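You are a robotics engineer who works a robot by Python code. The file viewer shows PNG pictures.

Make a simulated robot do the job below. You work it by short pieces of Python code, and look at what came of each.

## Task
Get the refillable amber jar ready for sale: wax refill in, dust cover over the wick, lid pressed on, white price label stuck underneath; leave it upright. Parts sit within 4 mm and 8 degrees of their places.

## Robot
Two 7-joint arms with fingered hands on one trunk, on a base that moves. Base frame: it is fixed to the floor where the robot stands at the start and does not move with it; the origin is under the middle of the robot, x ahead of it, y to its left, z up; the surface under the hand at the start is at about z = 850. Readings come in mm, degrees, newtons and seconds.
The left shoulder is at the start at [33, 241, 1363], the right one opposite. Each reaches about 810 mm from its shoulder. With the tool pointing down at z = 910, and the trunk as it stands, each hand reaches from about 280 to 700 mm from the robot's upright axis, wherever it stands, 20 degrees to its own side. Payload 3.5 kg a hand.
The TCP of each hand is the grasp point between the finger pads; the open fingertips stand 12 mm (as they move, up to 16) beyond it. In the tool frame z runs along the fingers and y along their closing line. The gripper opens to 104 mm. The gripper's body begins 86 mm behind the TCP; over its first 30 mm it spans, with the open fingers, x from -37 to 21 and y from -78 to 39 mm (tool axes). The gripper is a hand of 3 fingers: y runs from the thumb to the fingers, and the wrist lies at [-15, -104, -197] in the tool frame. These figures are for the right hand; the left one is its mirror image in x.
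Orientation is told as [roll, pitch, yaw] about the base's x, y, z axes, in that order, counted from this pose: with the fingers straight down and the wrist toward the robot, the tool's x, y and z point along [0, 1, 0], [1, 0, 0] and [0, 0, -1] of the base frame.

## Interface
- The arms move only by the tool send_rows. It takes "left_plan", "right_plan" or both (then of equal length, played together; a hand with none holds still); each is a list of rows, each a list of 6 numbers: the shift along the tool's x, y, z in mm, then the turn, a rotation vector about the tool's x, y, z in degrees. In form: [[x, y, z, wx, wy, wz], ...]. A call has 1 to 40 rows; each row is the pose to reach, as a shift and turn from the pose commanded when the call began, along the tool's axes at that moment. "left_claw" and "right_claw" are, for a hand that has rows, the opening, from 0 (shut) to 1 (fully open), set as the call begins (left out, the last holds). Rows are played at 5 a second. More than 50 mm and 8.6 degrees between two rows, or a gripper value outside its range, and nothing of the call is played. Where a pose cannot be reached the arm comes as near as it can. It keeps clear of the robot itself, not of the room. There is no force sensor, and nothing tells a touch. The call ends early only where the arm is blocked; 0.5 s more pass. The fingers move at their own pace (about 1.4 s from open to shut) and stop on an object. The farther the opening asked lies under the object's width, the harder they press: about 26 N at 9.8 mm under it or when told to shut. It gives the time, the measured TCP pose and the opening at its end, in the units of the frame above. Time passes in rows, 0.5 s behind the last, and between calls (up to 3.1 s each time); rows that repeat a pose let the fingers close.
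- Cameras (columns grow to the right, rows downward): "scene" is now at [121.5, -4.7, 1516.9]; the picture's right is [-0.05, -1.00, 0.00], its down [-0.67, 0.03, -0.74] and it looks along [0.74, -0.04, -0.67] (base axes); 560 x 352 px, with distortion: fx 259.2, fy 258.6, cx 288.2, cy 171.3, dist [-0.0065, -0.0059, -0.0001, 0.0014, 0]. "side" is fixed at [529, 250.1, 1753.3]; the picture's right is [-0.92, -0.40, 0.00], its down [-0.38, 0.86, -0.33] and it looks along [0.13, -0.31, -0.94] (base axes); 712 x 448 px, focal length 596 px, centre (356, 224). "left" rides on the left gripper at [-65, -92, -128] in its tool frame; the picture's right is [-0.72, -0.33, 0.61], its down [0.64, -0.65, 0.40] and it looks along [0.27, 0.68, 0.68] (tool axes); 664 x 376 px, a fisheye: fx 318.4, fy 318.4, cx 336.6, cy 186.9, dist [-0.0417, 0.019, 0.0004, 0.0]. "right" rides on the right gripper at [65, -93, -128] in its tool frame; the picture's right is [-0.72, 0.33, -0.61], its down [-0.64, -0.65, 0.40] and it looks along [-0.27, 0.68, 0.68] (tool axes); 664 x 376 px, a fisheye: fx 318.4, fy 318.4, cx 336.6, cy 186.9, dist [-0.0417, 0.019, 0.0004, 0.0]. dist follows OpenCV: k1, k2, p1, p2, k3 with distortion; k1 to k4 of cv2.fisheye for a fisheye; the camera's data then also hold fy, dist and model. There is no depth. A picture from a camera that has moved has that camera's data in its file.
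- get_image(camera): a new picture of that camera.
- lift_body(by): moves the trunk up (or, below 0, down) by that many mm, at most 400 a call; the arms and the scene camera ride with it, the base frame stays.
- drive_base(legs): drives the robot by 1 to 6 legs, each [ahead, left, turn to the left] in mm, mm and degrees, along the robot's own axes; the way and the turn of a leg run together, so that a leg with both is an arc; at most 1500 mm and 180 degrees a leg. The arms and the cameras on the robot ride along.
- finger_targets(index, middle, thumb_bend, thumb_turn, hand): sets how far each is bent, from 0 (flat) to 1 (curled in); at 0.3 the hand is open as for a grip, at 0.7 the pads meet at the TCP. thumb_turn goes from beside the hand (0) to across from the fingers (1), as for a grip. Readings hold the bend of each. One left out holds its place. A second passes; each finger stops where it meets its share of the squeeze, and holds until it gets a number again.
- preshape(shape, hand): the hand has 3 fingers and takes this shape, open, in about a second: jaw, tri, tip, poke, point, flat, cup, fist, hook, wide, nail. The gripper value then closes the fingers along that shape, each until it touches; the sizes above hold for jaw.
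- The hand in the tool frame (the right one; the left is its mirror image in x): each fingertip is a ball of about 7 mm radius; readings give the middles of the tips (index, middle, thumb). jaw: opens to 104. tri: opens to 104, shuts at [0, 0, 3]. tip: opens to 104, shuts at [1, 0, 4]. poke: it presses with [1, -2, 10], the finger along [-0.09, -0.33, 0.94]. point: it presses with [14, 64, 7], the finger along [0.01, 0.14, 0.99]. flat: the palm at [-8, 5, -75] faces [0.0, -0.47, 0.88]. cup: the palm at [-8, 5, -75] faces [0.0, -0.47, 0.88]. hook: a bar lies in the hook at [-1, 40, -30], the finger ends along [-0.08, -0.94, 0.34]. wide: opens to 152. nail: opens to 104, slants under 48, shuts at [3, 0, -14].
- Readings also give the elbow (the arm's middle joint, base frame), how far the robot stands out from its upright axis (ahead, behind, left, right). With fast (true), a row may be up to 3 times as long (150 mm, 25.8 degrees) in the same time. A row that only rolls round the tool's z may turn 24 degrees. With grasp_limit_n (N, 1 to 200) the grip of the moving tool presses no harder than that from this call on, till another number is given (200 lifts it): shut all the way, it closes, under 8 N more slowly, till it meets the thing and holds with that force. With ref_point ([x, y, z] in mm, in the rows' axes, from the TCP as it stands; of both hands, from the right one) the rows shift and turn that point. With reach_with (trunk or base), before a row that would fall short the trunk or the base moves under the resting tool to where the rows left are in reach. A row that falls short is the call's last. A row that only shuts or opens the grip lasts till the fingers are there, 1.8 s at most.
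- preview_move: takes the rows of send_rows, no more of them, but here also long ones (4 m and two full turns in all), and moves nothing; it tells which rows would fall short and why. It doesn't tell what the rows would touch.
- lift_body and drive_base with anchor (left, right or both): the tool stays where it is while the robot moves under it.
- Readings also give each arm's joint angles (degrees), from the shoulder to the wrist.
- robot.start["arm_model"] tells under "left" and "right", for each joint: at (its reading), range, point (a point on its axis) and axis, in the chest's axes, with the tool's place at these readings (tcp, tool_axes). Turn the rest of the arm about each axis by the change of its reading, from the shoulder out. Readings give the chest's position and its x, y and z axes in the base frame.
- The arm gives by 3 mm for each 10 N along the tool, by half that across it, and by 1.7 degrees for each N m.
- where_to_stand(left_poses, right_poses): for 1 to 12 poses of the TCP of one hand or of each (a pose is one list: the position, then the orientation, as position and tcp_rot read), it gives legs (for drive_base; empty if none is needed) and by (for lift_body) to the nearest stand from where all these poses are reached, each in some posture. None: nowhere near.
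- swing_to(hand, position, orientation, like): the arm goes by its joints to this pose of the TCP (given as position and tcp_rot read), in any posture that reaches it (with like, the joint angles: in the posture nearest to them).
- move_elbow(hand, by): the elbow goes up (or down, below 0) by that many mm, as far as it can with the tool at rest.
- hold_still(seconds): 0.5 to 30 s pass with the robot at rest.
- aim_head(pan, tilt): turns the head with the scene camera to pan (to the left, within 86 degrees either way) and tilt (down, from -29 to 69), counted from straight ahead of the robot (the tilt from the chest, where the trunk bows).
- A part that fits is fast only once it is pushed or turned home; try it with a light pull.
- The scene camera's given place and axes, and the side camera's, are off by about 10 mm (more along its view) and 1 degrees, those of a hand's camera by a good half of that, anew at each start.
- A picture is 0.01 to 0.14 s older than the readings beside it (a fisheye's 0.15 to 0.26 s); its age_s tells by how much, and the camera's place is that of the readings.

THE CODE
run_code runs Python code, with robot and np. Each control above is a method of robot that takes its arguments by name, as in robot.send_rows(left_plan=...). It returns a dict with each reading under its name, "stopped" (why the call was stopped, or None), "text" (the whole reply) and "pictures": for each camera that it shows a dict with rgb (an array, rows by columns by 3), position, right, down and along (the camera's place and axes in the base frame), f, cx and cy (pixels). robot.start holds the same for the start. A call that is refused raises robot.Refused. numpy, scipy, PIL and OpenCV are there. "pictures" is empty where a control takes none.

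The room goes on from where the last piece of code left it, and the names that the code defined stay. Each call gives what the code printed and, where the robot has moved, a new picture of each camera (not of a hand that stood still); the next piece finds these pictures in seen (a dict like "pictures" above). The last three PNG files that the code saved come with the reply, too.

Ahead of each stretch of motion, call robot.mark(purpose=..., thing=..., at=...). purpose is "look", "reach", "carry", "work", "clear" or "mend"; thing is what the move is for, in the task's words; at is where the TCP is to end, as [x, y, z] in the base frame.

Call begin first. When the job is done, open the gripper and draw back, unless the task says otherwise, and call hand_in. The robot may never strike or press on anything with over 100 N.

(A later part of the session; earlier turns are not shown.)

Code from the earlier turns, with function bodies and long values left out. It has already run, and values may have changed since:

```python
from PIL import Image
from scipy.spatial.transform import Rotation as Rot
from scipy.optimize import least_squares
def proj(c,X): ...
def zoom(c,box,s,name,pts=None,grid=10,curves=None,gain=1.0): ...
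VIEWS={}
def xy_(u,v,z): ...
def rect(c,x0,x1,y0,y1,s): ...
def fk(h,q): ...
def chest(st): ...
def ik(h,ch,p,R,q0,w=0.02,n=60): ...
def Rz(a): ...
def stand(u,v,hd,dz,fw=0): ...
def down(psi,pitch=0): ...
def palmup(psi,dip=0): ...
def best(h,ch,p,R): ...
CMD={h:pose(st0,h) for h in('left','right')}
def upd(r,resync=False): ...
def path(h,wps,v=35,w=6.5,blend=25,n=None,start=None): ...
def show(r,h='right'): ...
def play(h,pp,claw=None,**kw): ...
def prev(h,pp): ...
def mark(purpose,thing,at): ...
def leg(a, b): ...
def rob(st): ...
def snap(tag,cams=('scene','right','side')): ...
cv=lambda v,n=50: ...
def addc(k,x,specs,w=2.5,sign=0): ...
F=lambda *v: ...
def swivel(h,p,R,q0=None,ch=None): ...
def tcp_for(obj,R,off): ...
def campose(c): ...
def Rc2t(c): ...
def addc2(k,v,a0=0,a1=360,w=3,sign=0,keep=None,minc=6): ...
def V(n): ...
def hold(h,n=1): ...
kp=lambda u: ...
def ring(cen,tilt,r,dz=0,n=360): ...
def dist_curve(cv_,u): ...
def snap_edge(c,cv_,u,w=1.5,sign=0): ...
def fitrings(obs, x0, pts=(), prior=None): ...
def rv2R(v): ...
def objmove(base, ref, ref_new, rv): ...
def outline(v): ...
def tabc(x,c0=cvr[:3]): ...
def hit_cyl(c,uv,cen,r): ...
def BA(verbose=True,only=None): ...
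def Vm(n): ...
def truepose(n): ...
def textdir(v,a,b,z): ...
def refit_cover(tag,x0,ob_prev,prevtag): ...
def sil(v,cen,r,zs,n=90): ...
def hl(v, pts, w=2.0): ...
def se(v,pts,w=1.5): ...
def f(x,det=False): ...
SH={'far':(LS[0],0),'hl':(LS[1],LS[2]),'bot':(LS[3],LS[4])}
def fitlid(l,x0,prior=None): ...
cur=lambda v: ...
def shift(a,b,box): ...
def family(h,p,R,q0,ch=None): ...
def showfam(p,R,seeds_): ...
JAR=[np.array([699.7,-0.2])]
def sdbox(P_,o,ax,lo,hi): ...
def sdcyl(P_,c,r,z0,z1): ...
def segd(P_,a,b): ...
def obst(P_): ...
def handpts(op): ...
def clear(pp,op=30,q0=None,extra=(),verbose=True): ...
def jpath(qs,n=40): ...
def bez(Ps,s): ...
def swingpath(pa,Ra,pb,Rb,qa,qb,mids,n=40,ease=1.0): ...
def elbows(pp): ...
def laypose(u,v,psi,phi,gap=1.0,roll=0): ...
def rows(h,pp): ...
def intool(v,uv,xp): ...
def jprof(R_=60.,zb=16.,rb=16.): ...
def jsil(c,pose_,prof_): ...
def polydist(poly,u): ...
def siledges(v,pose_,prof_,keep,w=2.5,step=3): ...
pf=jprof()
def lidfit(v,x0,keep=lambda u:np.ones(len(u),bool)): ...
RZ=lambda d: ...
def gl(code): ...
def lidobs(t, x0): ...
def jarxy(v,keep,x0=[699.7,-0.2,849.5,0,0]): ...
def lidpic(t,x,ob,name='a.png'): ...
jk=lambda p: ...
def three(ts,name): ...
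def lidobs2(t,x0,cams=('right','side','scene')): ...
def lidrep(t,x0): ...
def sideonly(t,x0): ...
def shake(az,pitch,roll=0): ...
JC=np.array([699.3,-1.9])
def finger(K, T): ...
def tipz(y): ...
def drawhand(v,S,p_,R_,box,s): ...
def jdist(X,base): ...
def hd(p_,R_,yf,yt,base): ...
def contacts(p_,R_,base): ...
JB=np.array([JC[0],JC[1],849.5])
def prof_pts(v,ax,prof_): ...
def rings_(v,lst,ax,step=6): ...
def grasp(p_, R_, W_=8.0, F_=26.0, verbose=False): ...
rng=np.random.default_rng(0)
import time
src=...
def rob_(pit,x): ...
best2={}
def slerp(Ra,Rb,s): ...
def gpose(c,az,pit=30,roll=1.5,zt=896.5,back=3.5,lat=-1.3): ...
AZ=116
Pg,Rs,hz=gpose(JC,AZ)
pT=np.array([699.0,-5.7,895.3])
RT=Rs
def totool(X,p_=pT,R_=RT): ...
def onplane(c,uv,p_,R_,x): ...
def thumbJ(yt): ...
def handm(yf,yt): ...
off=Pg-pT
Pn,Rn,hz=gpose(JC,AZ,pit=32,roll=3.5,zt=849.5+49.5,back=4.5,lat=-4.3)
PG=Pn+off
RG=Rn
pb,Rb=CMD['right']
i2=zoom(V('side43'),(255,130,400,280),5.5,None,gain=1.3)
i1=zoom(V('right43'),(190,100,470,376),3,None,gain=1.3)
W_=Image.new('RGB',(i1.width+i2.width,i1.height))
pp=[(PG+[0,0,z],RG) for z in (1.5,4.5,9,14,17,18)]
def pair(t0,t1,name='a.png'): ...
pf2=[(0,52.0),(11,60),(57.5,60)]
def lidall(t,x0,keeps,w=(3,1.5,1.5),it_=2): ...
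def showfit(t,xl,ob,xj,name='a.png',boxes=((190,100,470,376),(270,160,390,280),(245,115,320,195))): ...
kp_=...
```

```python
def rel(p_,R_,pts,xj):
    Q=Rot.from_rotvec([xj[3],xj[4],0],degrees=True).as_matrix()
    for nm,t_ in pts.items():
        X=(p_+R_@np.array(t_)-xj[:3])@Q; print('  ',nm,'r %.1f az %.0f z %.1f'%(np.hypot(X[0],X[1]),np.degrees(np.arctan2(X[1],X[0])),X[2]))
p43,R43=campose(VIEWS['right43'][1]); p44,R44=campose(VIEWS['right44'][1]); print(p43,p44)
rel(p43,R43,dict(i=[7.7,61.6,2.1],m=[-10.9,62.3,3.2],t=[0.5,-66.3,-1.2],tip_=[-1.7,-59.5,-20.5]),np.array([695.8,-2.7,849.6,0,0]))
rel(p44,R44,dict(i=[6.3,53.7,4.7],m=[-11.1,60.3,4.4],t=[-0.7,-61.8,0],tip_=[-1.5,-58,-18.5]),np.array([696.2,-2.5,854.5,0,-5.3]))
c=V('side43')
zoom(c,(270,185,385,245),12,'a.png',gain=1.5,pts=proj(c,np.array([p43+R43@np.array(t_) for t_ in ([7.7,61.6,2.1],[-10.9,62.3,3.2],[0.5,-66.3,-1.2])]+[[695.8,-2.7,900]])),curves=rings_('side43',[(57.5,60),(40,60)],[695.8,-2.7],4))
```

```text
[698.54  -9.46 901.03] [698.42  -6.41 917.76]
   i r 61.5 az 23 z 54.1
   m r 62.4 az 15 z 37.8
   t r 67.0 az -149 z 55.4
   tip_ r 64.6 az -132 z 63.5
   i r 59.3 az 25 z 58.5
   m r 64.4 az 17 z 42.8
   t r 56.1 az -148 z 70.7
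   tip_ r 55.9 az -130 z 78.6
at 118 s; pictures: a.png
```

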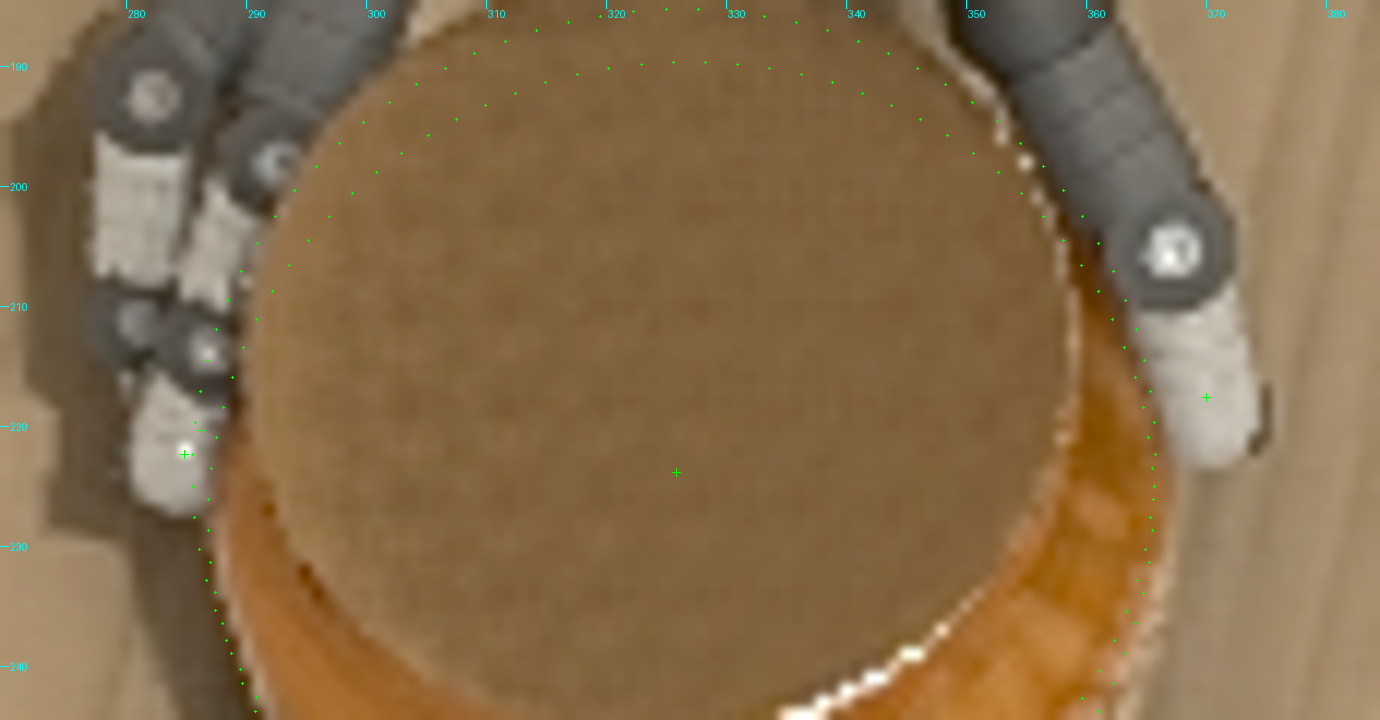

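```python
def thumbJ(yt):
    s=(yt-64)/(83-64.)
    B=np.array([6,-29,-92.]); M=np.array([1,-44.5,-53.5])+s*np.array([-1,0.5,-1.0]); I=np.array([-1.5,-60.3,-19.5])+s*np.array([-1.5,-4.5,-8.0]); T=np.array([0,-yt,np.interp(yt,[55,60,64,66,78,83],[2,1,-1,-1.5,-10.3,-14.5])])
    return B,M,I,T
i1=drawhand('side43',handm(62,66.3)[::2],p43,R43,(265,140,385,240),7); i2=drawhand('side42',handm(83,83)[::2],pT,RT,(255,140,395,240),6)
W_=Image.new('RGB',(1680,700)); W_.paste(i1,(0,0)); W_.paste(i2,(840,0)); W_.save('a.png')
YS=np.arange(83,54,-0.5); HM=[handm(y,y) for y in YS]
HX=np.array([[s[0] for s in S] for S in HM]); HR=np.array([s[1] for s in HM[0]])-2.0; HN=np.array([s[2] for s in HM[0]]); HG=np.array([n[0] for n in HN])
exec(src.replace('d[0].min()<3','d[0].min()<2.5').replace('W_=8.','W_=9.'))
print('last try',grasp2(p43-np.array([694.3,-2.7,849.6]),R43))
def rob2(pit,x):
    v,inf,mus=rob_(pit,x)
    if inf is None: return v,inf,mus
    return v+0.03*sum(max(0,c_[2][2]-50) for c_ in inf['info'])+0.05*max(0,7-inf['lid']),inf,mus
t0=time.time()
for pit in [8,16,24,32]:
    bb=(99,None,None,None)
    for i in range(150):
        x=np.array([rng.uniform(-16,4),rng.uniform(-7,2),rng.uniform(-12,2),rng.uniform(28,46)]) if i<45 or bb[1] is None else bb[3]+rng.normal(size=4)*[2.5,1,1.5,1.5]
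        v=rob2(pit,x)
        if v[0]<bb[0]: bb=(*v,x)
    best2[pit]=bb; print(pit,round(bb[0],2),bb[3].round(1),bb[2],bb[1],round(time.time()-t0))
```

```text
last try (np.float64(0.6206512560370122), {'info': [(np.float64(68.0), 'tdist0.5', [-46.0, -39.0, 57.0], [0.7, 0.6, -0.39]), (np.float64(63.5), 'idist', [56.0, 21.0, 53.0], [-0.94, -0.35, 0.0]), (np.float64(63.0), 'mdist', [59.0, 13.0, 39.0], [-0.98, -0.22, 0.01])], 'lid': 7.5, 'fn': array([26., 17., 13.]), 'ft': array([15., 11.,  4.])})
8 0.54 [-1.8 -8.2 -0.8 29.6] [0.19 0.19 0.19 0.22 0.26 0.25 0.25] {'info': [(np.float64(57.5), 'tdist1.0', [-60.0, 0.0, 28.0], [1.0, -0.01, 0.01]), (np.float64(73.0), 'idist', [60.0, -5.0, 39.0], [-1.0, 0.09, 0.01]), (np.float64(72.0), 'mdist', [60.0, -7.0, 22.0], [-0.99, 0.11, 0.0])], 'lid': 27.3, 'fn': array([26., 13., 13.]), 'ft': array([5., 3., 2.])} 4
16 0.55 [-3.8 -6.3 -3.7 28.7] [0.26 0.26 0.26 0.29 0.37 0.35 0.27] {'info': [(np.float64(59.5), 'tdist1.0', [-60.0, -3.0, 25.0], [1.0, 0.06, 0.0]), (np.float64(71.5), 'idist', [60.0, -5.0, 40.0], [-1.0, 0.09, 0.0]), (np.float64(70.0), 'mdist', [59.0, -9.0, 24.0], [-0.99, 0.14, -0.01])], 'lid': 20.2, 'fn': array([26., 15., 11.]), 'ft': array([7., 4., 3.])} 9
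24 0.58 [-4.  -5.  -6.4 37.9] [0.34 0.34 0.34 0.38 0.45 0.45 0.37] {'info': [(np.float64(60.5), 'tdist1.0', [-60.0, -7.0, 34.0], [0.99, 0.11, -0.02]), (np.float64(70.0), 'idist', [60.0, -5.0, 50.0], [-1.0, 0.09, 0.03]), (np.float64(68.0), 'mdist', [59.0, -10.0, 33.0], [-0.98, 0.17, 0.02])], 'lid': 10.8, 'fn': array([26., 16., 11.]), 'ft': array([8., 5., 2.])} 14
32 0.65 [-6.1 -3.  -9.6 33.5] [0.46 0.45 0.45 0.55 0.56 0.59 0.47] {'info': [(np.float64(62.0), 'tdist1.0', [-59.0, -12.0, 28.0], [0.98, 0.2, 0.01]), (np.float64(68.5), 'idist', [60.0, -5.0, 46.0], [-1.0, 0.08, 0.02]), (np.float64(65.5), 'mdist', [59.0, -11.0, 31.0], [-0.98, 0.19, 0.02])], 'lid': 8.2, 'fn': array([26., 15., 11.]), 'ft': array([8., 7., 3.])} 20
at 118 s; pictures: a.png
```

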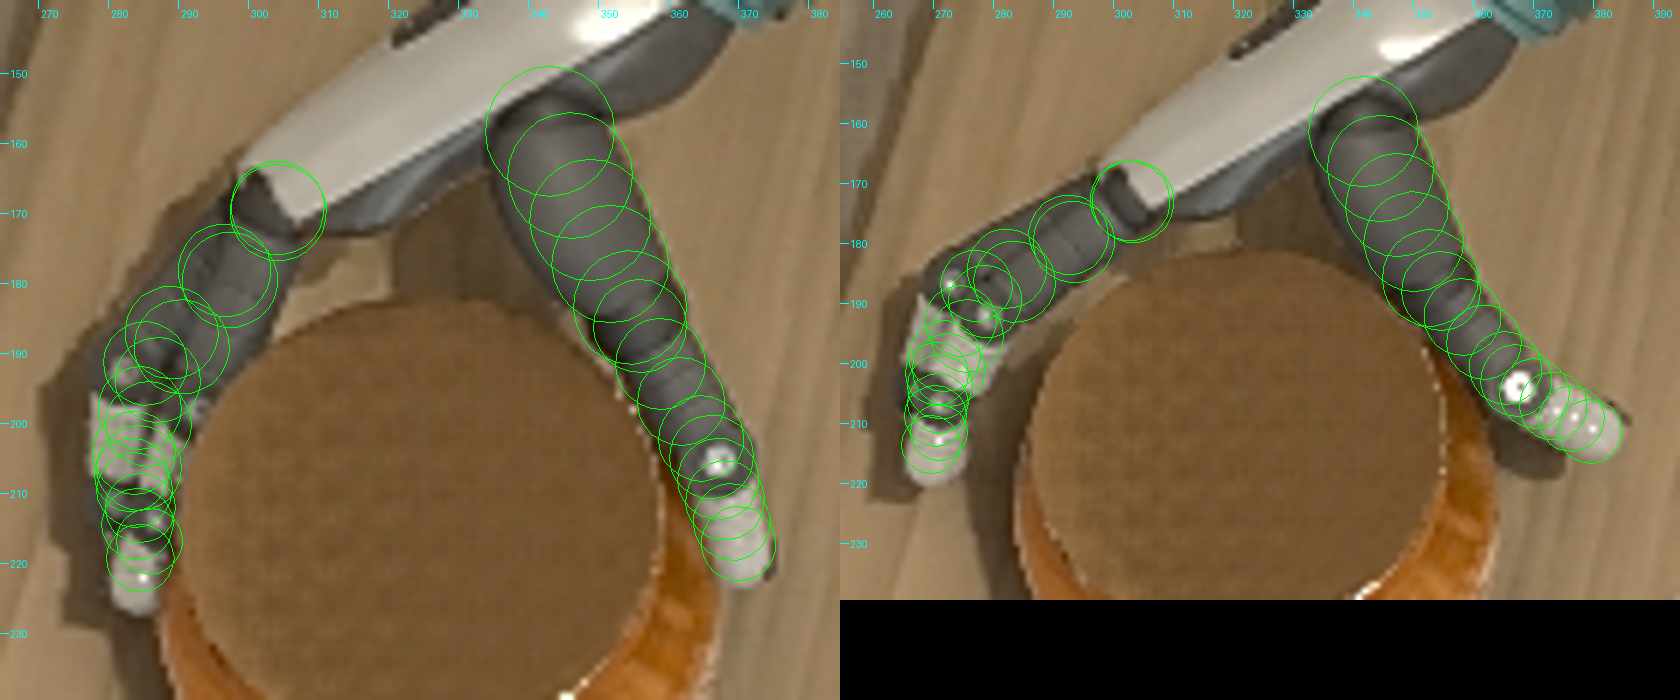

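```python
for t,p_,R_,d in [(42,pT,RT,dict(iP=((278.7,191.8),19),iD=((270.8,206.8),15),iT=((270,215),6),mP=((272.6,186.8),-3),mD=((267.5,204.5),-3),tI=((367.7,204),6),tM=((353,187.5),1))),
                  (43,p43,R43,dict(iP=((292.7,198),19),iD=((286.7,214),15),iT=((284.5,222.3),6),mP=((282.2,192.4),-3),mD=((281,211.2),-3),tI=((367,205.3),6),tM=((355.3,185.5),1))),
                  (44,p44,R44,dict(iP=((294.5,196.3),19),iD=((290.3,212.6),15),iT=((287.5,221),6),mP=((281.3,190.4),-3),mD=((281,209.6),-3),tI=((366,202.4),6),tM=((354.5,183),1)))]:
    print(t,{k:onplane(V('side%d'%t),uv,p_,R_,x_)[1:].round(1).tolist() for k,(uv,x_) in d.items()})
```

```text
42 {'iP': [64.9, -51.3], 'iD': [78.5, -28.7], 'iT': [81.9, -14.8], 'mP': [76.9, -56.2], 'mD': [86.2, -29.5], 'tI': [-65.5, -27.3], 'tM': [-44.2, -52.1]}
43 {'iP': [46.1, -36.9], 'iD': [56.9, -12.2], 'iT': [62.4, 2.4], 'mP': [64.9, -41.7], 'mD': [68.3, -12.9], 'tI': [-62.3, -21.2], 'tM': [-45.5, -50.5]}
44 {'iP': [40.3, -35.9], 'iD': [48.4, -11.2], 'iT': [54.8, 3.3], 'mP': [62.9, -41.2], 'mD': [65.1, -12.3], 'tI': [-62.0, -21.9], 'tM': [-45.9, -50.1]}
at 118 s; pictures: none, as the robot has not moved
```

```python
def ip(y,ys,P_): P_=np.array(P_,float); return np.array([np.interp(y,ys,P_[:,k]) for k in range(2)])
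def handm(yf,yt):
    S=[]
    I=[[12,28,-77],[10,*ip(yf,[54.5,62,82.5],[[40.5,-35.5],[46.3,-37],[65,-51.3]])],[7.5,*ip(yf,[54.5,62,82.5],[[48.4,-11.2],[56.7,-12.5],[78.7,-28.7]])],[6,yf,np.interp(yf,[54,62,78,83],[3.5,2,-10.5,-14])]]
    M=[[-10,31,-75],[-10.5,*ip(yf,[54,60.3,62.3,83.4],[[58.5,-38.5],[63,-41.2],[64.7,-41.8],[77,-56.2]])],[-11,*ip(yf,[54,60.3,62.3,83.4],[[59.5,-11],[65.3,-12.3],[67.7,-13],[86.2,-29.5]])],[-11,yf,np.interp(yf,[54,62,78,83.4],[4.2,3,-10.5,-12.8])]]
    for J,g in ((np.array(I),'i'),(np.array(M),'m')):
        for a,b,r0,r1,nm in [(0,1,10,8.5,'prox'),(1,2,7.5,7,'mid'),(2,3,7,7,'dist')]:
            for s in np.linspace(0,1,7): S.append((J[a]+(J[b]-J[a])*s,r0+(r1-r0)*s,g+nm))
    J=np.array([[6,-29,-92],[1,*ip(yt,[55,62,66.3,83],[[-42.5,-50],[-45,-50.3],[-45.3,-50.5],[-44.2,-52.1]])],[-1.5,*ip(yt,[55,60,64.3,66.3,83],[[-51,-17],[-56.5,-19],[-60.5,-20.5],[-61.8,-21.2],[-65.3,-27.3]])],[0,-yt,np.interp(yt,[55,60,64,66,78,83],[2,1,-1,-1.5,-10.3,-14.5])]])
    for a,b,r0,r1,nm in [(0,1,14.5,12,'tprox'),(1,2,10,8.8,'tmid'),(2,3,8.8,8,'tdist')]:
        for s in np.linspace(0,1,9): S.append((J[a]+(J[b]-J[a])*s,r0+(r1-r0)*s,nm+'%.1f'%s))
    for x in(-18,0,12):
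        for s in np.linspace(0,80,9): S.append((np.array([x,28,-77.])-s*np.array([0,.88,.47]),13,'palm'))
    return S
YS=np.arange(83,54,-0.5); HM=[handm(y,y) for y in YS]
HX=np.array([[s[0] for s in S] for S in HM]); HR=np.array([s[1] for s in HM[0]])-2.0; HN=np.array([s[2] for s in HM[0]]); HG=np.array([n[0] for n in HN])
print('last try',grasp2(p43-np.array([694.3,-2.7,849.6]),R43)); print('  +3',grasp2(p43-np.array([694.3,-2.7,846.6]),R43))
def rob3(pit,x):
    R_=shake(90,pit,x[0]); mu0,inf=grasp2(np.array(x[1:4]),R_)
    if inf is None: return 20,None,None
    mus=[min(3,grasp2(np.array(x[1:4])+d,R_)[0]) for d in [(0,0,7),(0,0,3.5),(0,0,-2),(0,2,0),(0,-2.5,0),(2,0,0),(-2,0,0)]]
    asym=inf['info'][0][0]-3-(inf['info'][1][0]+inf['info'][2][0])/2
    return 0.5*np.mean(mus+[mu0])+0.5*max(mus)+0.05*max(0,6-inf['lid'])+0.04*max(0,abs(asym)-1.5),inf,np.round([mu0]+mus,2)
t0=time.time()
for pit in [10,20,30,38]:
    bb=(99,None,None,None)
    for i in range(150):
        x=np.array([rng.uniform(-12,6),rng.uniform(-7,2),rng.uniform(-14,0),rng.uniform(30,48)]) if i<45 or bb[1] is None else bb[3]+rng.normal(size=4)*[2.5,1,1.5,1.5]
        v=rob3(pit,x)
        if v[0]<bb[0]: bb=(*v,x)
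    best2[pit]=bb; print(pit,round(bb[0],2),bb[3].round(1),bb[2],bb[1],round(time.time()-t0))
```

```text
last try (np.float64(0.6587603324497738), {'info': [(np.float64(67.0), 'tdist0.6', [-47.0, -37.0, 57.0], [0.76, 0.6, -0.24]), (np.float64(65.0), 'idist', [58.0, 15.0, 57.0], [-0.95, -0.25, -0.21]), (np.float64(63.0), 'mdist', [58.0, 14.0, 38.0], [-0.97, -0.24, -0.01])], 'lid': 6.0, 'fn': array([26., 16., 11.]), 'ft': array([11., 10.,  7.])})
  +3 (np.float64(0.6736342073476431), {'info': [(np.float64(66.5), 'tdist0.9', [-49.0, -34.0, 57.0], [0.78, 0.53, -0.34]), (np.float64(64.0), 'idist', [57.0, 17.0, 58.0], [-0.87, -0.27, -0.41]), (np.float64(63.0), 'mdist', [58.0, 14.0, 41.0], [-0.97, -0.24, -0.01])], 'lid': 4.9, 'fn': array([26., 15., 13.]), 'ft': array([13., 10.,  9.])})
10 0.56 [-12.9  -0.3  -7.6  43.9] [0.52 0.54 0.55 0.53 0.54 0.52 0.58 0.54] {'info': [(np.float64(66.5), 'tdist0.6', [-57.0, -17.0, 31.0], [0.96, 0.29, -0.0]), (np.float64(65.0), 'idist', [54.0, -13.0, 63.0], [-0.78, 0.19, -0.59]), (np.float64(64.0), 'mdist', [60.0, -5.0, 47.0], [-1.0, 0.09, -0.02])], 'lid': 7.6, 'fn': array([26., 13., 15.]), 'ft': array([12.,  7.,  8.])} 6
20 0.6 [-15.7   2.2  -9.4  31.3] [0.53 0.6  0.58 0.51 0.55 0.64 0.54 0.51] {'info': [(np.float64(68.0), 'tdist0.8', [-56.0, -21.0, 17.0], [0.94, 0.35, -0.0]), (np.float64(68.5), 'idist', [58.0, -14.0, 58.0], [-0.9, 0.22, -0.38]), (np.float64(61.5), 'mdist', [60.0, -4.0, 36.0], [-1.0, 0.07, 0.01])], 'lid': 10.9, 'fn': array([26., 16., 13.]), 'ft': array([14.,  8.,  7.])} 12
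30 0.72 [ 3.2  0.1 -8.  49.8] [0.68 0.72 0.61 0.71 0.63 0.71 0.74 0.73] {'info': [(np.float64(66.5), 'tdist0.5', [-58.0, -15.0, 57.0], [0.96, 0.25, -0.1]), (np.float64(65.5), 'idist', [58.0, -14.0, 57.0], [-0.96, 0.24, -0.14]), (np.float64(64.0), 'mdist', [59.0, -13.0, 36.0], [-0.98, 0.22, -0.02])], 'lid': 6.9, 'fn': array([26., 15., 11.]), 'ft': array([ 9., 10.,  7.])} 19
38 0.77 [  4.8  -0.1 -11.6  48. ] [0.71 0.7  0.75 0.78 0.67 0.8  0.76 0.78] {'info': [(np.float64(66.0), 'tdist0.6', [-58.0, -14.0, 57.0], [0.97, 0.24, -0.01]), (np.float64(65.5), 'idist', [57.0, -19.0, 57.0], [-0.95, 0.31, -0.03]), (np.float64(63.0), 'mdist', [57.0, -18.0, 34.0], [-0.95, 0.31, 0.01])], 'lid': 6.1, 'fn': array([26., 15., 11.]), 'ft': array([ 8., 11.,  7.])} 25
at 118 s; pictures: none, as the robot has not moved
```

```python
piv=np.array([644.3,-2.5,849.5]); base=CMD['right']; rv=np.array([0.3,5.6,0])
pp=[objmove(base,piv,piv,rv*s) for s in (0.15,0.45,0.78,1.0)]
mark('mend','amber jar',pp[-1][0])
r=play('right',pp)
o=snap('45')
x,e,sd,ob=lidall(45,[697,-2.5,942.3,0,0],kp_,w=(5,2,1.5),it_=3); print(x,e,sd)
ax_=Rot.from_rotvec([x[3],x[4],0],degrees=True).apply([0,0,1.]); xj=np.r_[x[:3]-92.5*ax_-[1.0,-0.9,0],x[3:]]; print('  bottom',xj)
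showfit(45,x,ob,xj)
```

```text
t 119.2 stopped None | right [702.1  -9.  913. ] uv [475.81 195.82 913.  ] rot [61.0, 7.7, 24.5] w 104.8 err [-2.42 -0.91  0.4 ] [ 0.52 -0.04  0.05]
   q [-8.4, 12.9, -11.9, 115.6, -31.0, -51.0, 124.8] elbow [ 479. -275.  990.] tips [[7.5, 55.7, 2.9], [-10.6, 61.4, 2.7], [1.4, -57.8, 1.1]] bend [0.33, 0.29, 0.38, 0.97] chest [487.1, -483.1, 1284.3]
[698.16  -1.52 944.26  -0.11   0.82] 0.41253885535202967 [0.47 0.44 0.22 0.44 0.47]
  bottom [695.83  -0.8  851.77  -0.11   0.82]
at 119 s; pictures: scene, right, side, a.png
```

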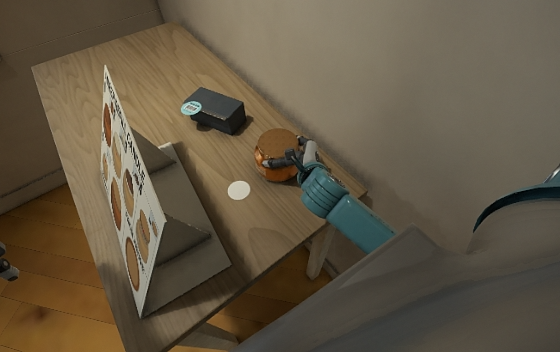

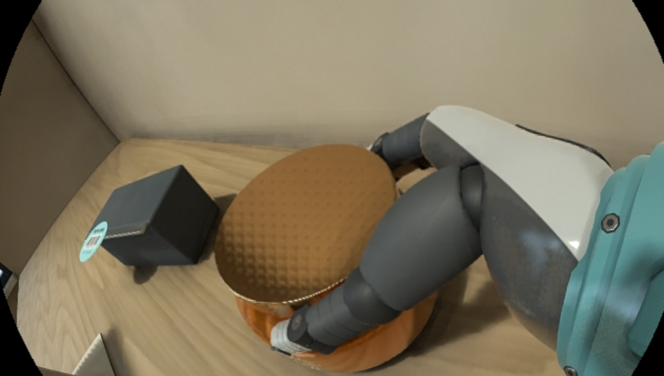

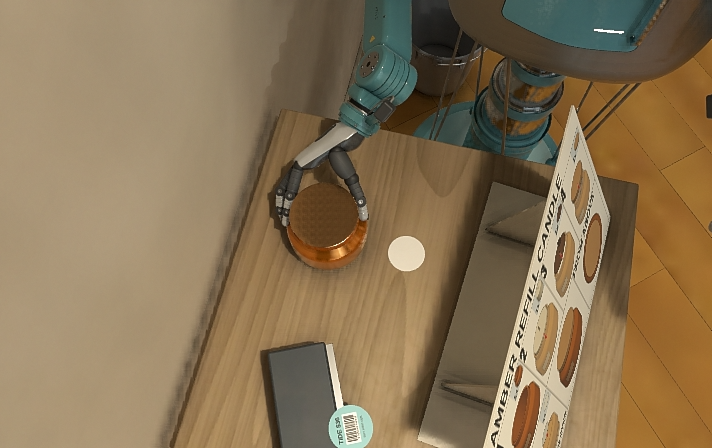

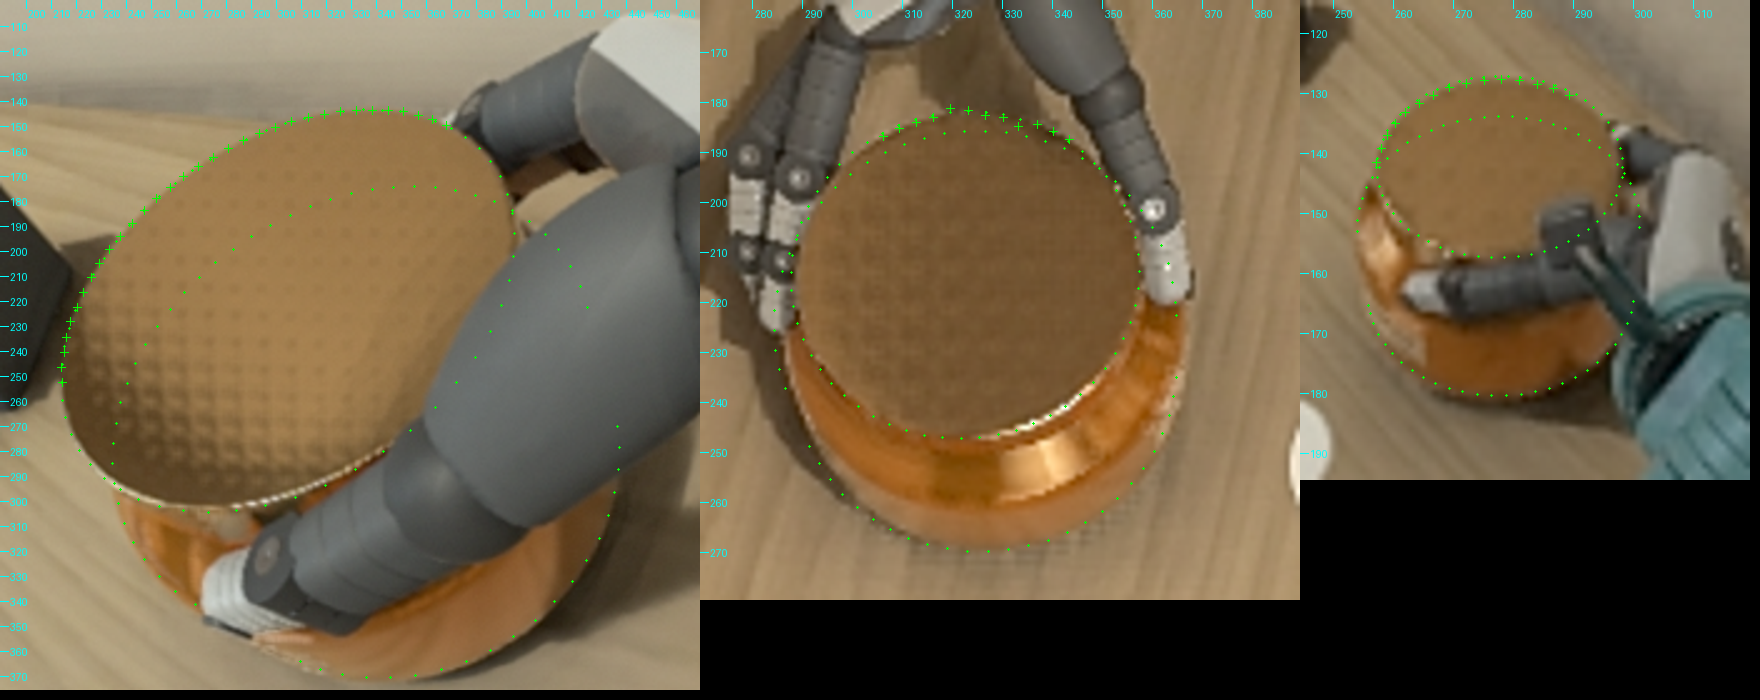

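```python
JC=np.array([695.2,-1.8]); JB=np.r_[JC,849.5]; JAR[0]=JC.copy()
pc_,Rc_=CMD['right']
Rp=shake(AZ+6,80,0); PP=tcp_for([696.3,-2.5,949.5],Rp,[-1.5,0,11])+[0,0,0]
print(PP,[(PP+Rp@np.array(t_)).round(1) for t_ in ([6.3,39,4],[-11,39,4],[0,-40,2.5])])
wps=[(pc_+[0,0,8]-hz*4,slerp(Rc_,Rp,0.1)),(PP+[0,0,2]-hz*6,slerp(Rc_,Rp,0.75)),(PP,Rp)]
p1=hold('right',1)+path('right',wps,v=30,w=7.5,blend=20)
print([round(hd(p_,R_,73,74,JB)[0].min()) for p_,R_ in p1],elbows(p1)[:,0]); clear(p1,132)
rr_=prev('right',p1+[(PP-[0,0,22],Rp)])
```

```text
[696.53  -2.87 960.59] [array([725.9,  23.7, 957.7]), array([735. ,   9.2, 954.7]), array([662.4, -23.7, 958.1])]
[2, 3, 6, 10, 16, 21, 24, 26, 27, 27] [481. 487. 496. 503. 507. 508. 507. 505. 503. 502.]
{'wall': (47, 2, 4), 'table': (34, 0, 1), 'jar': (-1, 0, 2), 'disp': (169, 9, 0), 'card': (136, 9, 10), 'brace': (182, 0, 2)} [  27.   16.  -25.  111.  -14. -112.   81.]
11 every row is in reach
right fingertips at the last pose, as now bent (base frame): [[739.0, 33.0, 937.0], [754.0, 21.0, 933.0], [646.0, -32.0, 938.0]]
at 119 s; pictures: scene, side
```

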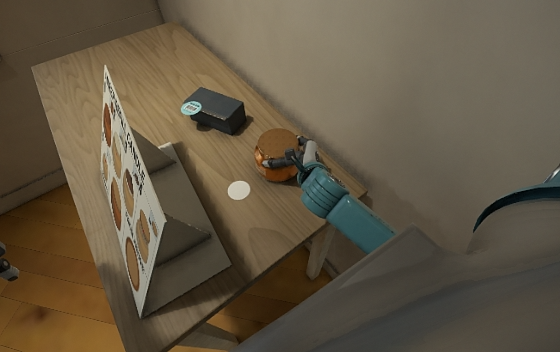

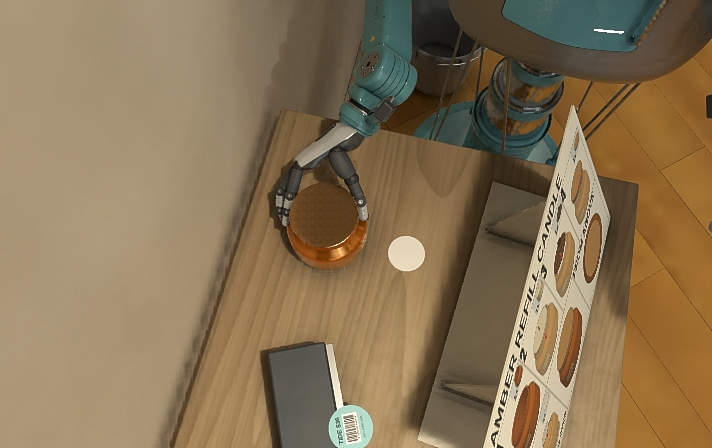

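```python
Rp=shake(134,81,-0.8); PP=tcp_for([696.3,-2.5,950.5],Rp,[-1.5,0,11])
wps=[(pc_+[0,0,8]-hz*6,slerp(Rc_,Rp,0.08)),(PP+[0,0,2]-hz*6,slerp(Rc_,Rp,0.75)),(PP,Rp)]
p1=hold('right',1)+path('right',wps,v=30,w=7.5,blend=20)
print([round(hd(p_,R_,73,74,JB)[0].min()) for p_,R_ in p1],elbows(p1)[:,0].max()); clear(p1,132)
rr_=robot.preview_move(right_plan=rows('right',p1+[(PP-[0,0,22],Rp)])); assert 'fall short' not in rr_['text']
mark('mend','lid',PP)
r=play('right',p1,claw=0.86)
o=snap('46')
print(jarxy('side46',lambda p:(p[0]>312 and p[1]>255) or (p[0]>362 and 215<p[1]<228),[695.2,-1.8,849.5,0,0]))
W_=Image.new('RGB',(1700,800))
W_.paste(zoom(V('right46'),(160,130,420,376),3,None,gain=1.3),(0,0)); W_.paste(zoom(V('side46'),(270,160,390,280),4.5,None,gain=1.3),(780,0)); W_.paste(zoom(V('scene46'),(245,115,315,195),5.4,None,gain=1.5),(1320,0)); W_.save('a.png')
```

```text
[2, 4, 7, 10, 15, 20, 22, 26, 27, 27, 27] 538.0
{'wall': (19, 7, 12), 'table': (34, 0, 1), 'jar': (-1, 0, 2), 'disp': (153, 10, 0), 'card': (138, 10, 10), 'brace': (182, 0, 2)} [  27.   23.  -27.  114.   -4. -107.   76.]
t 122.7 stopped None | right [695.7  -2.9 960.6] uv [470.61 202.97 960.6 ] rot [8.9, -0.2, 45.0] w 131.5 err [-0.75 -0.21 -1.  ] [-0.02 -0.12  0.21]
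   q [26.4, 22.1, -26.7, 114.6, -4.7, -107.2, 75.4] elbow [ 535. -113. 1028.] tips [[6.0, 71.6, -6.5], [-11.2, 73.2, -4.1], [0.0, -71.8, -6.2]] bend [0.23, 0.23, 0.0, 1.0] chest [487.8, -482.1, 1282.1]
(array([694.47,  -2.42]), np.float64(0.22), 22)
at 123 s; pictures: scene, right, side, a.png
```

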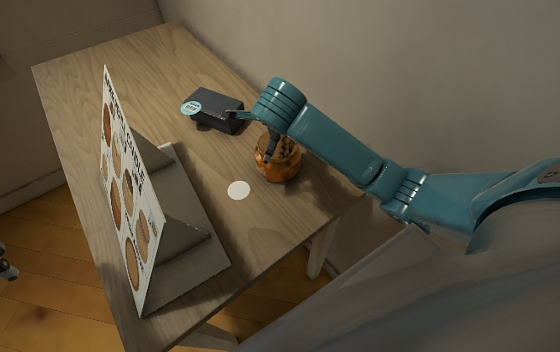

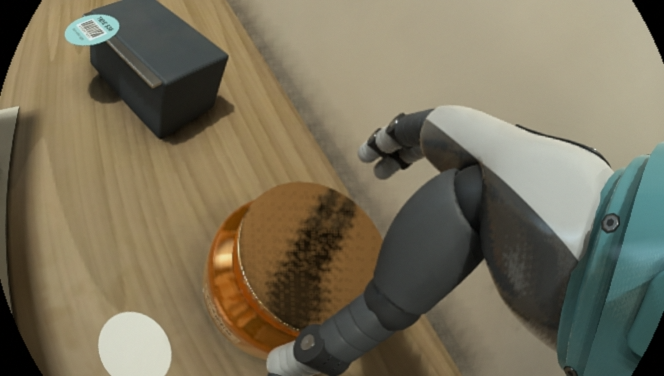

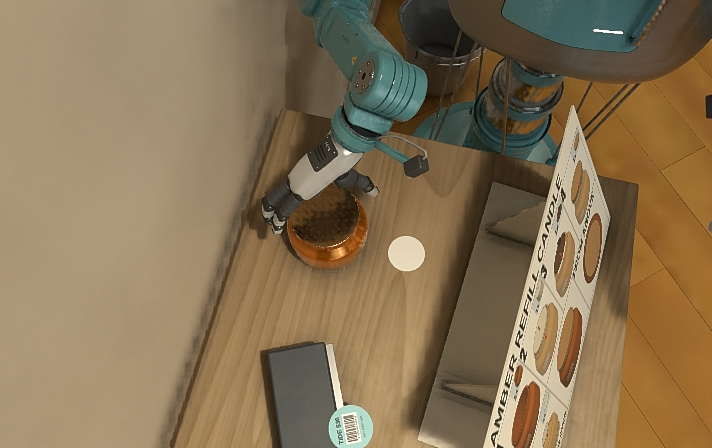

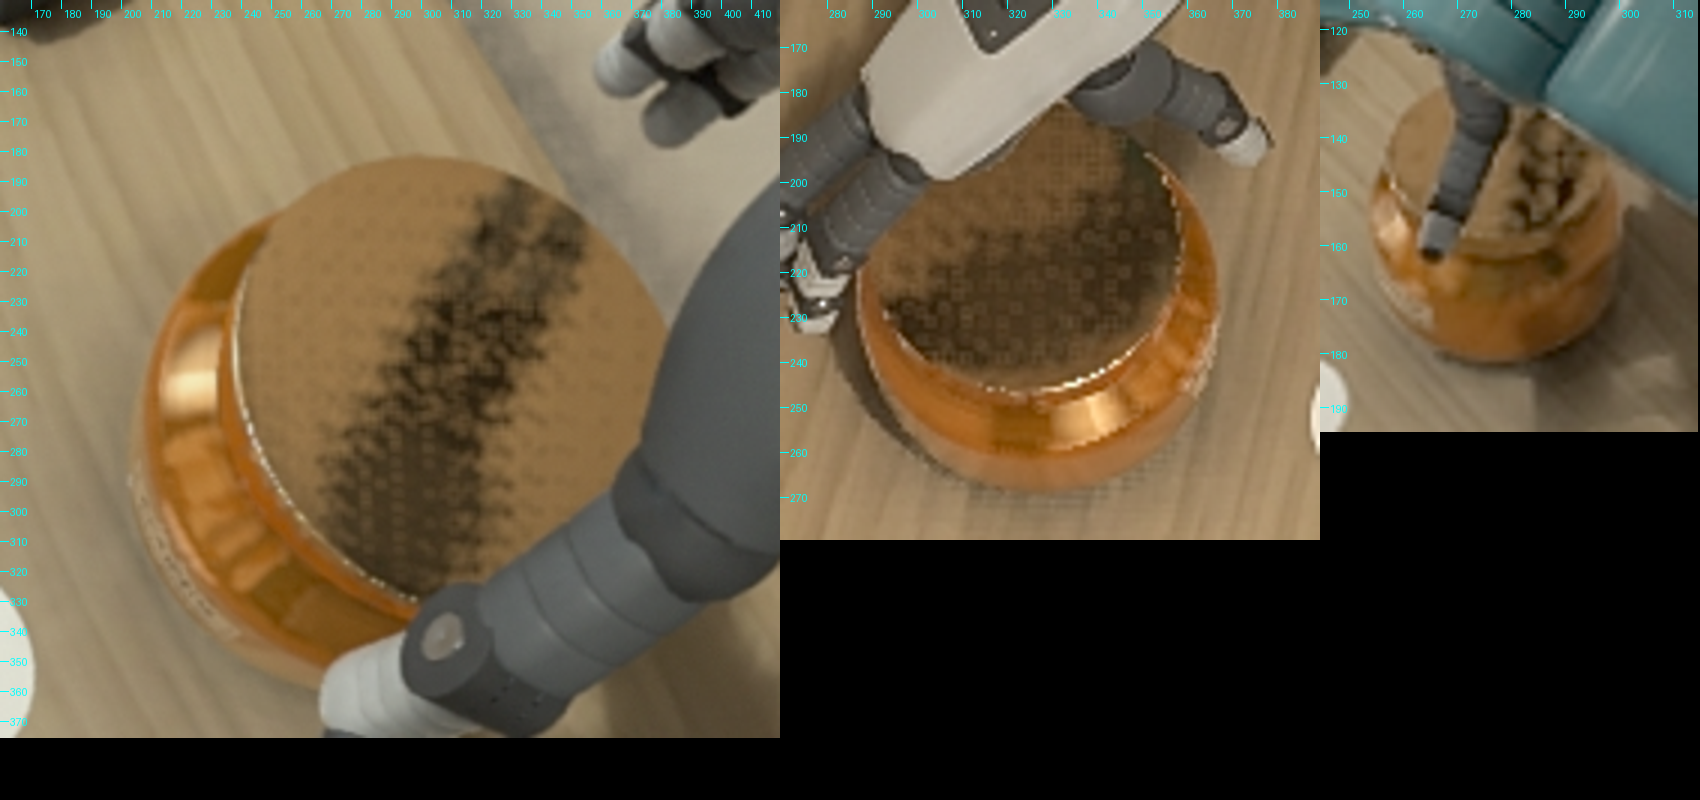

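```python
JC=np.array([694.5,-2.4]); JB=np.r_[JC,849.5]; JAR[0]=JC.copy()
jk=lambda p:(p[0]>312 and p[1]>255) or (p[0]>362 and 210<p[1]<228)
def jarxy(v,keep,x0=None):
    x0=np.array(x0 if x0 is not None else [JC[0],JC[1],849.5,0,0],float)
    for it in range(2):
        u=siledges(v,x0,pf,keep)
        s=least_squares(lambda a:polydist(jsil(V(v),np.r_[a,x0[2:]],pf),u),x0[:2],loss='soft_l1',f_scale=.3,x_scale=1.0); x0[:2]=s.x
    return s.x.round(2),np.sqrt(np.mean(s.fun**2)).round(2),len(u)
sideonly(46,[696,-3.4,942,0,0])
pb,Rb=CMD['right']; q_=pb+[-0.5,0,0]
mark('work','lid',[q_[0],q_[1],955])
pp=hold('right',1)+[(np.array([q_[0],q_[1],z]),Rb) for z in (958,954,949,944,941,941,941)]
r=play('right',pp,claw=0.40)
o=snap('47'); sideonly(47,[696,-3.4,942,0,0])
W_=Image.new('RGB',(1700,800))
W_.paste(zoom(V('right47'),(160,130,420,376),3,None,gain=1.3),(0,0)); W_.paste(zoom(V('side47'),(270,160,390,280),4.5,None,gain=1.3),(780,0)); W_.paste(zoom(V('scene47'),(245,115,315,195),5.4,None,gain=1.5),(1320,0)); W_.save('a.png')
```

```text
46 [695.57  -3.9 ] 0.46 [694.48  -2.41] lid-jar [ 1.09 -1.49]
t 126.4 stopped None | right [697.   -1.8 957.3] uv [472.09 203.82 957.3 ] rot [9.4, -1.3, 44.7] w 60.4 err [ 1.05  0.89 16.3 ] [ 1.11 -0.55 -0.09]
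   q [26.2, 22.7, -27.6, 113.3, -5.4, -105.2, 76.7] elbow [ 536. -114. 1029.] tips [[6.1, 36.9, 4.4], [-11.4, 35.8, 2.6], [-0.1, -40.3, 3.3]] bend [0.47, 0.48, 0.47, 1.0] chest [486.6, -484.5, 1284.9]
47 [695.58  -3.79] 0.39 [694.46  -2.23] lid-jar [ 1.12 -1.56]
at 126 s; pictures: scene, right, side, a.png
```

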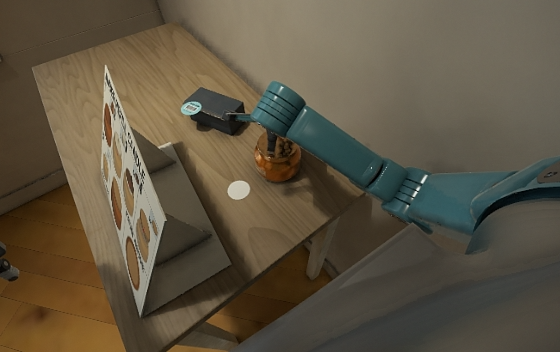

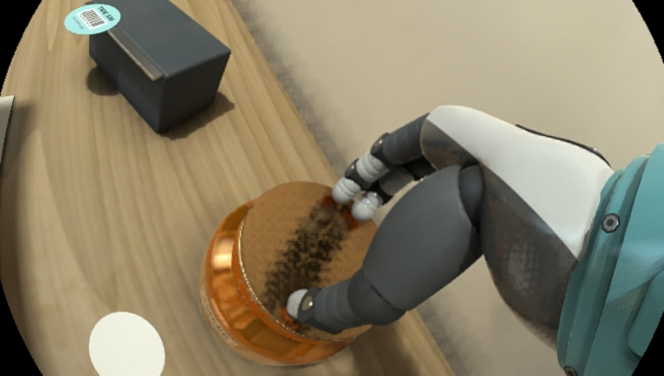

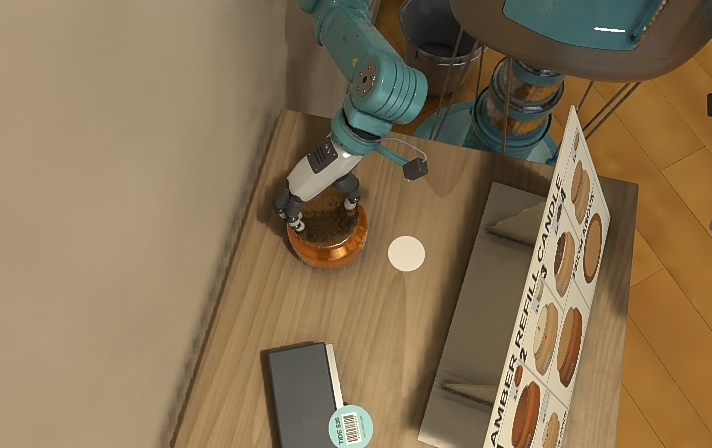

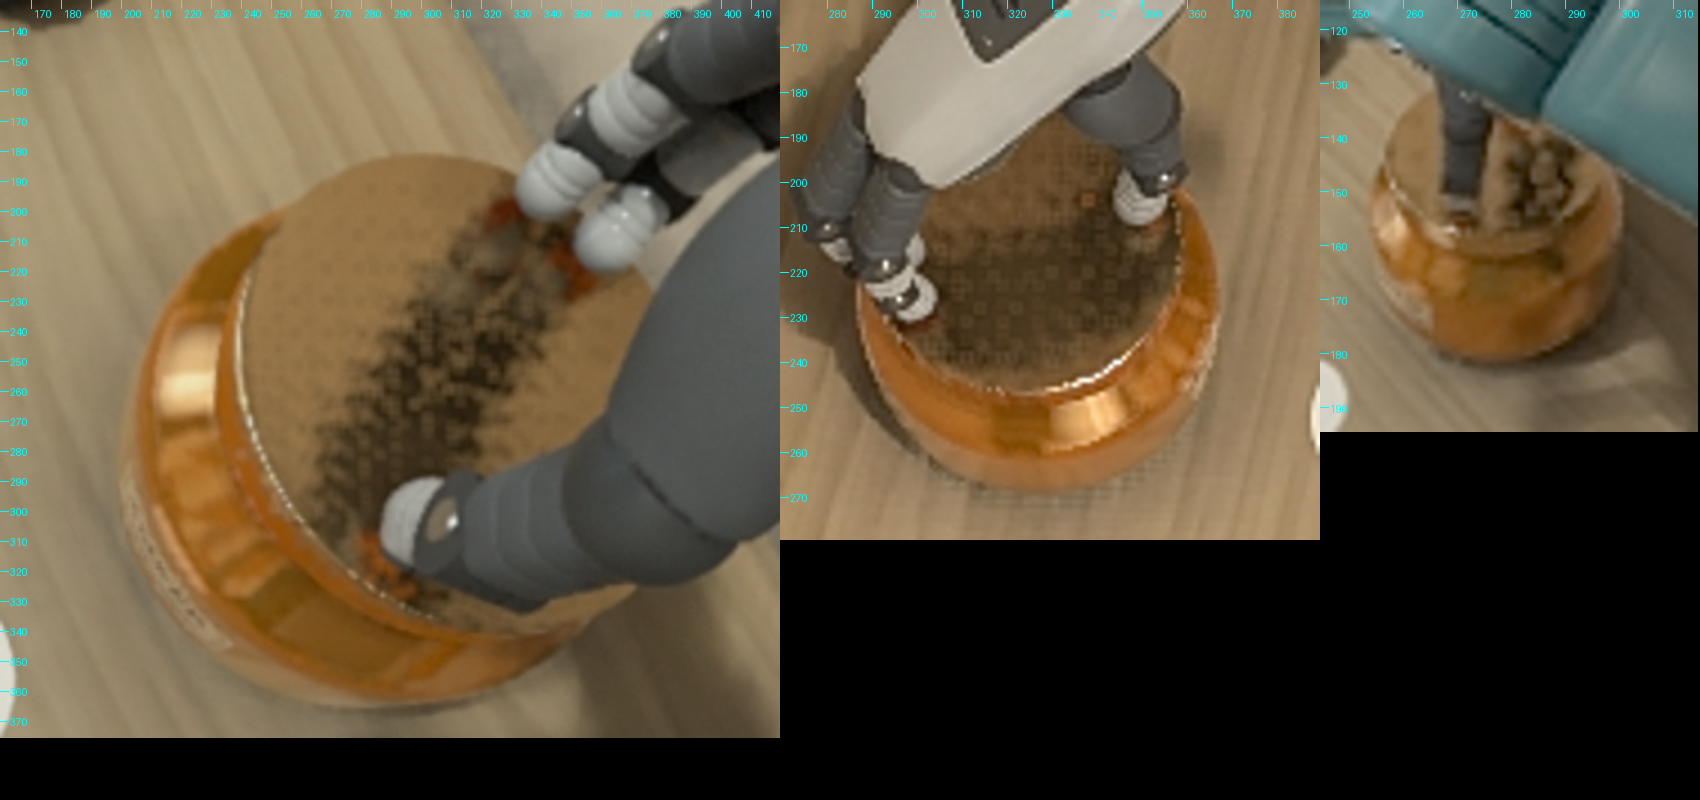

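```python
def centred(pit,roll,z,back):
    R_=shake(90,pit,roll); lat=0
    for it in range(3):
        mu,inf=grasp2(np.array([lat,back,z]),R_)
        if inf is None: return mu,None,lat
        asym=inf['info'][0][0]-3-(inf['info'][1][0]+inf['info'][2][0])/2; lat-=asym*0.45
    return (*grasp2(np.array([lat,back,z]),R_),lat)
for pit in [8,15,22]:
  for roll in [-12,-6,0]:
    for z in [30,37,44]:
      for back in [-9,-5]:
        mu,inf,lat=centred(pit,roll,z,back)
        if inf is None: print(pit,roll,z,back,'x',mu); continue
        print(pit,roll,z,back,'lat %.1f mu %.2f lid %.0f'%(lat,mu,inf['lid']),[(c_[1],int(c_[2][1]),int(c_[2][2]),c_[3][2]) for c_ in inf['info']],inf['ft'])
```

```text
8 -12 30 -9 lat 1.5 mu 0.85 lid 22 [('tdist0.5', -21, 18, 0.01), ('imid', -28, 54, 0.0), ('mdist', -5, 32, -0.01)] [15. 13.  8.]
8 -12 30 -5 x 9
8 -12 37 -9 lat 1.1 mu 0.62 lid 17 [('tdist0.6', -19, 24, 0.01), ('idist', -16, 57, -0.24), ('mdist', -6, 39, 0.01)] [12. 10.  6.]
8 -12 37 -5 x 9
8 -12 44 -9 lat 0.3 mu 0.54 lid 10 [('tdist0.8', -16, 31, 0.0), ('idist', -13, 61, -0.59), ('mdist', -6, 46, -0.03)] [11.  7.  9.]
8 -12 44 -5 x 9
8 -6 30 -9 lat 1.5 mu 0.71 lid 27 [('tdist0.6', -18, 24, -0.02), ('imid', -28, 47, -0.01), ('mdist', -6, 25, -0.0)] [12. 11.  7.]
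8 -6 30 -5 x 9
8 -6 37 -9 lat 1.5 mu 0.71 lid 21 [('tdist0.6', -18, 31, -0.02), ('imid', -28, 54, -0.01), ('mdist', -6, 32, -0.0)] [12. 10.  8.]
8 -6 37 -5 x 9
8 -6 44 -9 lat 1.1 mu 0.59 lid 16 [('tdist0.6', -17, 38, -0.02), ('idist', -16, 57, -0.29), ('mdist', -7, 39, 0.03)] [10.  8.  8.]
8 -6 44 -5 x 9
8 0 30 -9 lat 1.2 mu 0.68 lid 31 [('tdist0.6', -16, 31, -0.01), ('imid', -25, 40, -0.01), ('mdist', -8, 19, 0.02)] [9. 9. 8.]
8 0 30 -5 x 9
8 0 37 -9 lat 1.2 mu 0.68 lid 25 [('tdist0.6', -16, 38, -0.01), ('imid', -25, 47, -0.01), ('mdist', -8, 26, 0.02)] [ 9. 10.  7.]
8 0 37 -5 x 9
8 0 44 -9 lat 1.2 mu 0.68 lid 20 [('tdist0.6', -16, 45, -0.01), ('imid', -25, 54, -0.01), ('mdist', -8, 33, 0.02)] [ 9. 10.  8.]
8 0 44 -5 x 9
15 -12 30 -9 lat 1.8 mu 0.80 lid 18 [('tdist0.6', -20, 19, 0.01), ('imid', -30, 57, -0.03), ('mdist', -5, 31, 0.02)] [15. 12.  7.]
15 -12 30 -5 x 9
15 -12 37 -9 lat 1.7 mu 0.57 lid 12 [('tdist0.6', -20, 26, 0.01), ('idist', -14, 58, -0.38), ('mdist', -5, 38, 0.02)] [12.  8.  7.]
15 -12 37 -5 x 9
15 -12 44 -9 lat 0.7 mu 0.62 lid 6 [('tdist0.8', -17, 32, -0.02), ('idist', -8, 61, -0.6), ('mdist', -6, 46, -0.01)] [11.  9.  9.]
15 -12 44 -5 x 9
15 -6 30 -9 lat 1.8 mu 0.73 lid 22 [('tdist0.6', -18, 25, 0.01), ('imid', -26, 50, 0.01), ('mdist', -7, 25, 0.01)] [12. 11.  7.]
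15 -6 30 -5 x 9
15 -6 37 -9 lat 1.8 mu 0.74 lid 17 [('tdist0.6', -18, 32, 0.01), ('imid', -26, 57, 0.01), ('mdist', -7, 32, 0.01)] [12. 11.  7.]
15 -6 37 -5 x 9
15 -6 44 -9 lat 1.6 mu 0.61 lid 12 [('tdist0.6', -18, 39, 0.01), ('idist', -14, 58, -0.43), ('mdist', -7, 39, -0.0)] [9. 7. 9.]
15 -6 44 -5 x 9
15 0 30 -9 lat 1.3 mu 0.70 lid 26 [('tdist0.6', -16, 32, 0.01), ('imid', -27, 44, 0.01), ('mdist', -9, 19, -0.01)] [10. 10.  7.]
15 0 30 -5 x 9
15 0 37 -9 lat 1.3 mu 0.70 lid 21 [('tdist0.6', -16, 39, 0.01), ('imid', -27, 51, 0.01), ('mdist', -9, 26, -0.01)] [ 9. 10.  8.]
15 0 37 -5 x 9
15 0 44 -9 lat 1.3 mu 0.65 lid 16 [('tdist0.6', -16, 46, 0.01), ('imid', -27, 57, -0.13), ('mdist', -9, 33, -0.01)] [9. 8. 9.]
15 0 44 -5 x 9
22 -12 30 -9 lat 2.4 mu 0.57 lid 13 [('tdist0.6', -21, 21, 0.01), ('imid', -23, 57, -0.3), ('mdist', -5, 31, 0.01)] [13.  9.  7.]
22 -12 30 -5 x 9
22 -12 37 -9 lat 1.8 mu 0.53 lid 8 [('tdist0.8', -19, 27, 0.0), ('idist', -11, 58, -0.51), ('mdist', -5, 38, 0.01)] [11.  7.  8.]
22 -12 37 -5 x 9
22 -12 44 -9 lat 1.1 mu 0.71 lid 3 [('tdist0.8', -19, 34, 0.01), ('idist', -4, 60, -0.61), ('mdist', -5, 45, 0.01)] [10. 10. 10.]
22 -12 44 -5 x 9
22 -6 30 -9 x 9
22 -6 30 -5 x 9
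22 -6 37 -9 x 9
22 -6 37 -5 x 9
22 -6 44 -9 lat 1.6 mu 0.66 lid 8 [('tdist0.6', -18, 41, 0.0), ('idist', -11, 57, -0.39), ('mdist', -7, 39, -0.02)] [9. 9. 8.]
22 -6 44 -5 x 9
22 0 30 -9 x 9
22 0 30 -5 x 9
22 0 37 -9 x 9
22 0 37 -5 x 9
22 0 44 -9 lat 1.1 mu 1.02 lid 12 [('tmid0.6', -35, 56, 0.01), ('imid', -22, 57, -0.26), ('mdist', -10, 33, 0.01)] [13. 13. 13.]
22 0 44 -5 x 9
at 126 s; pictures: none, as the robot has not moved
```

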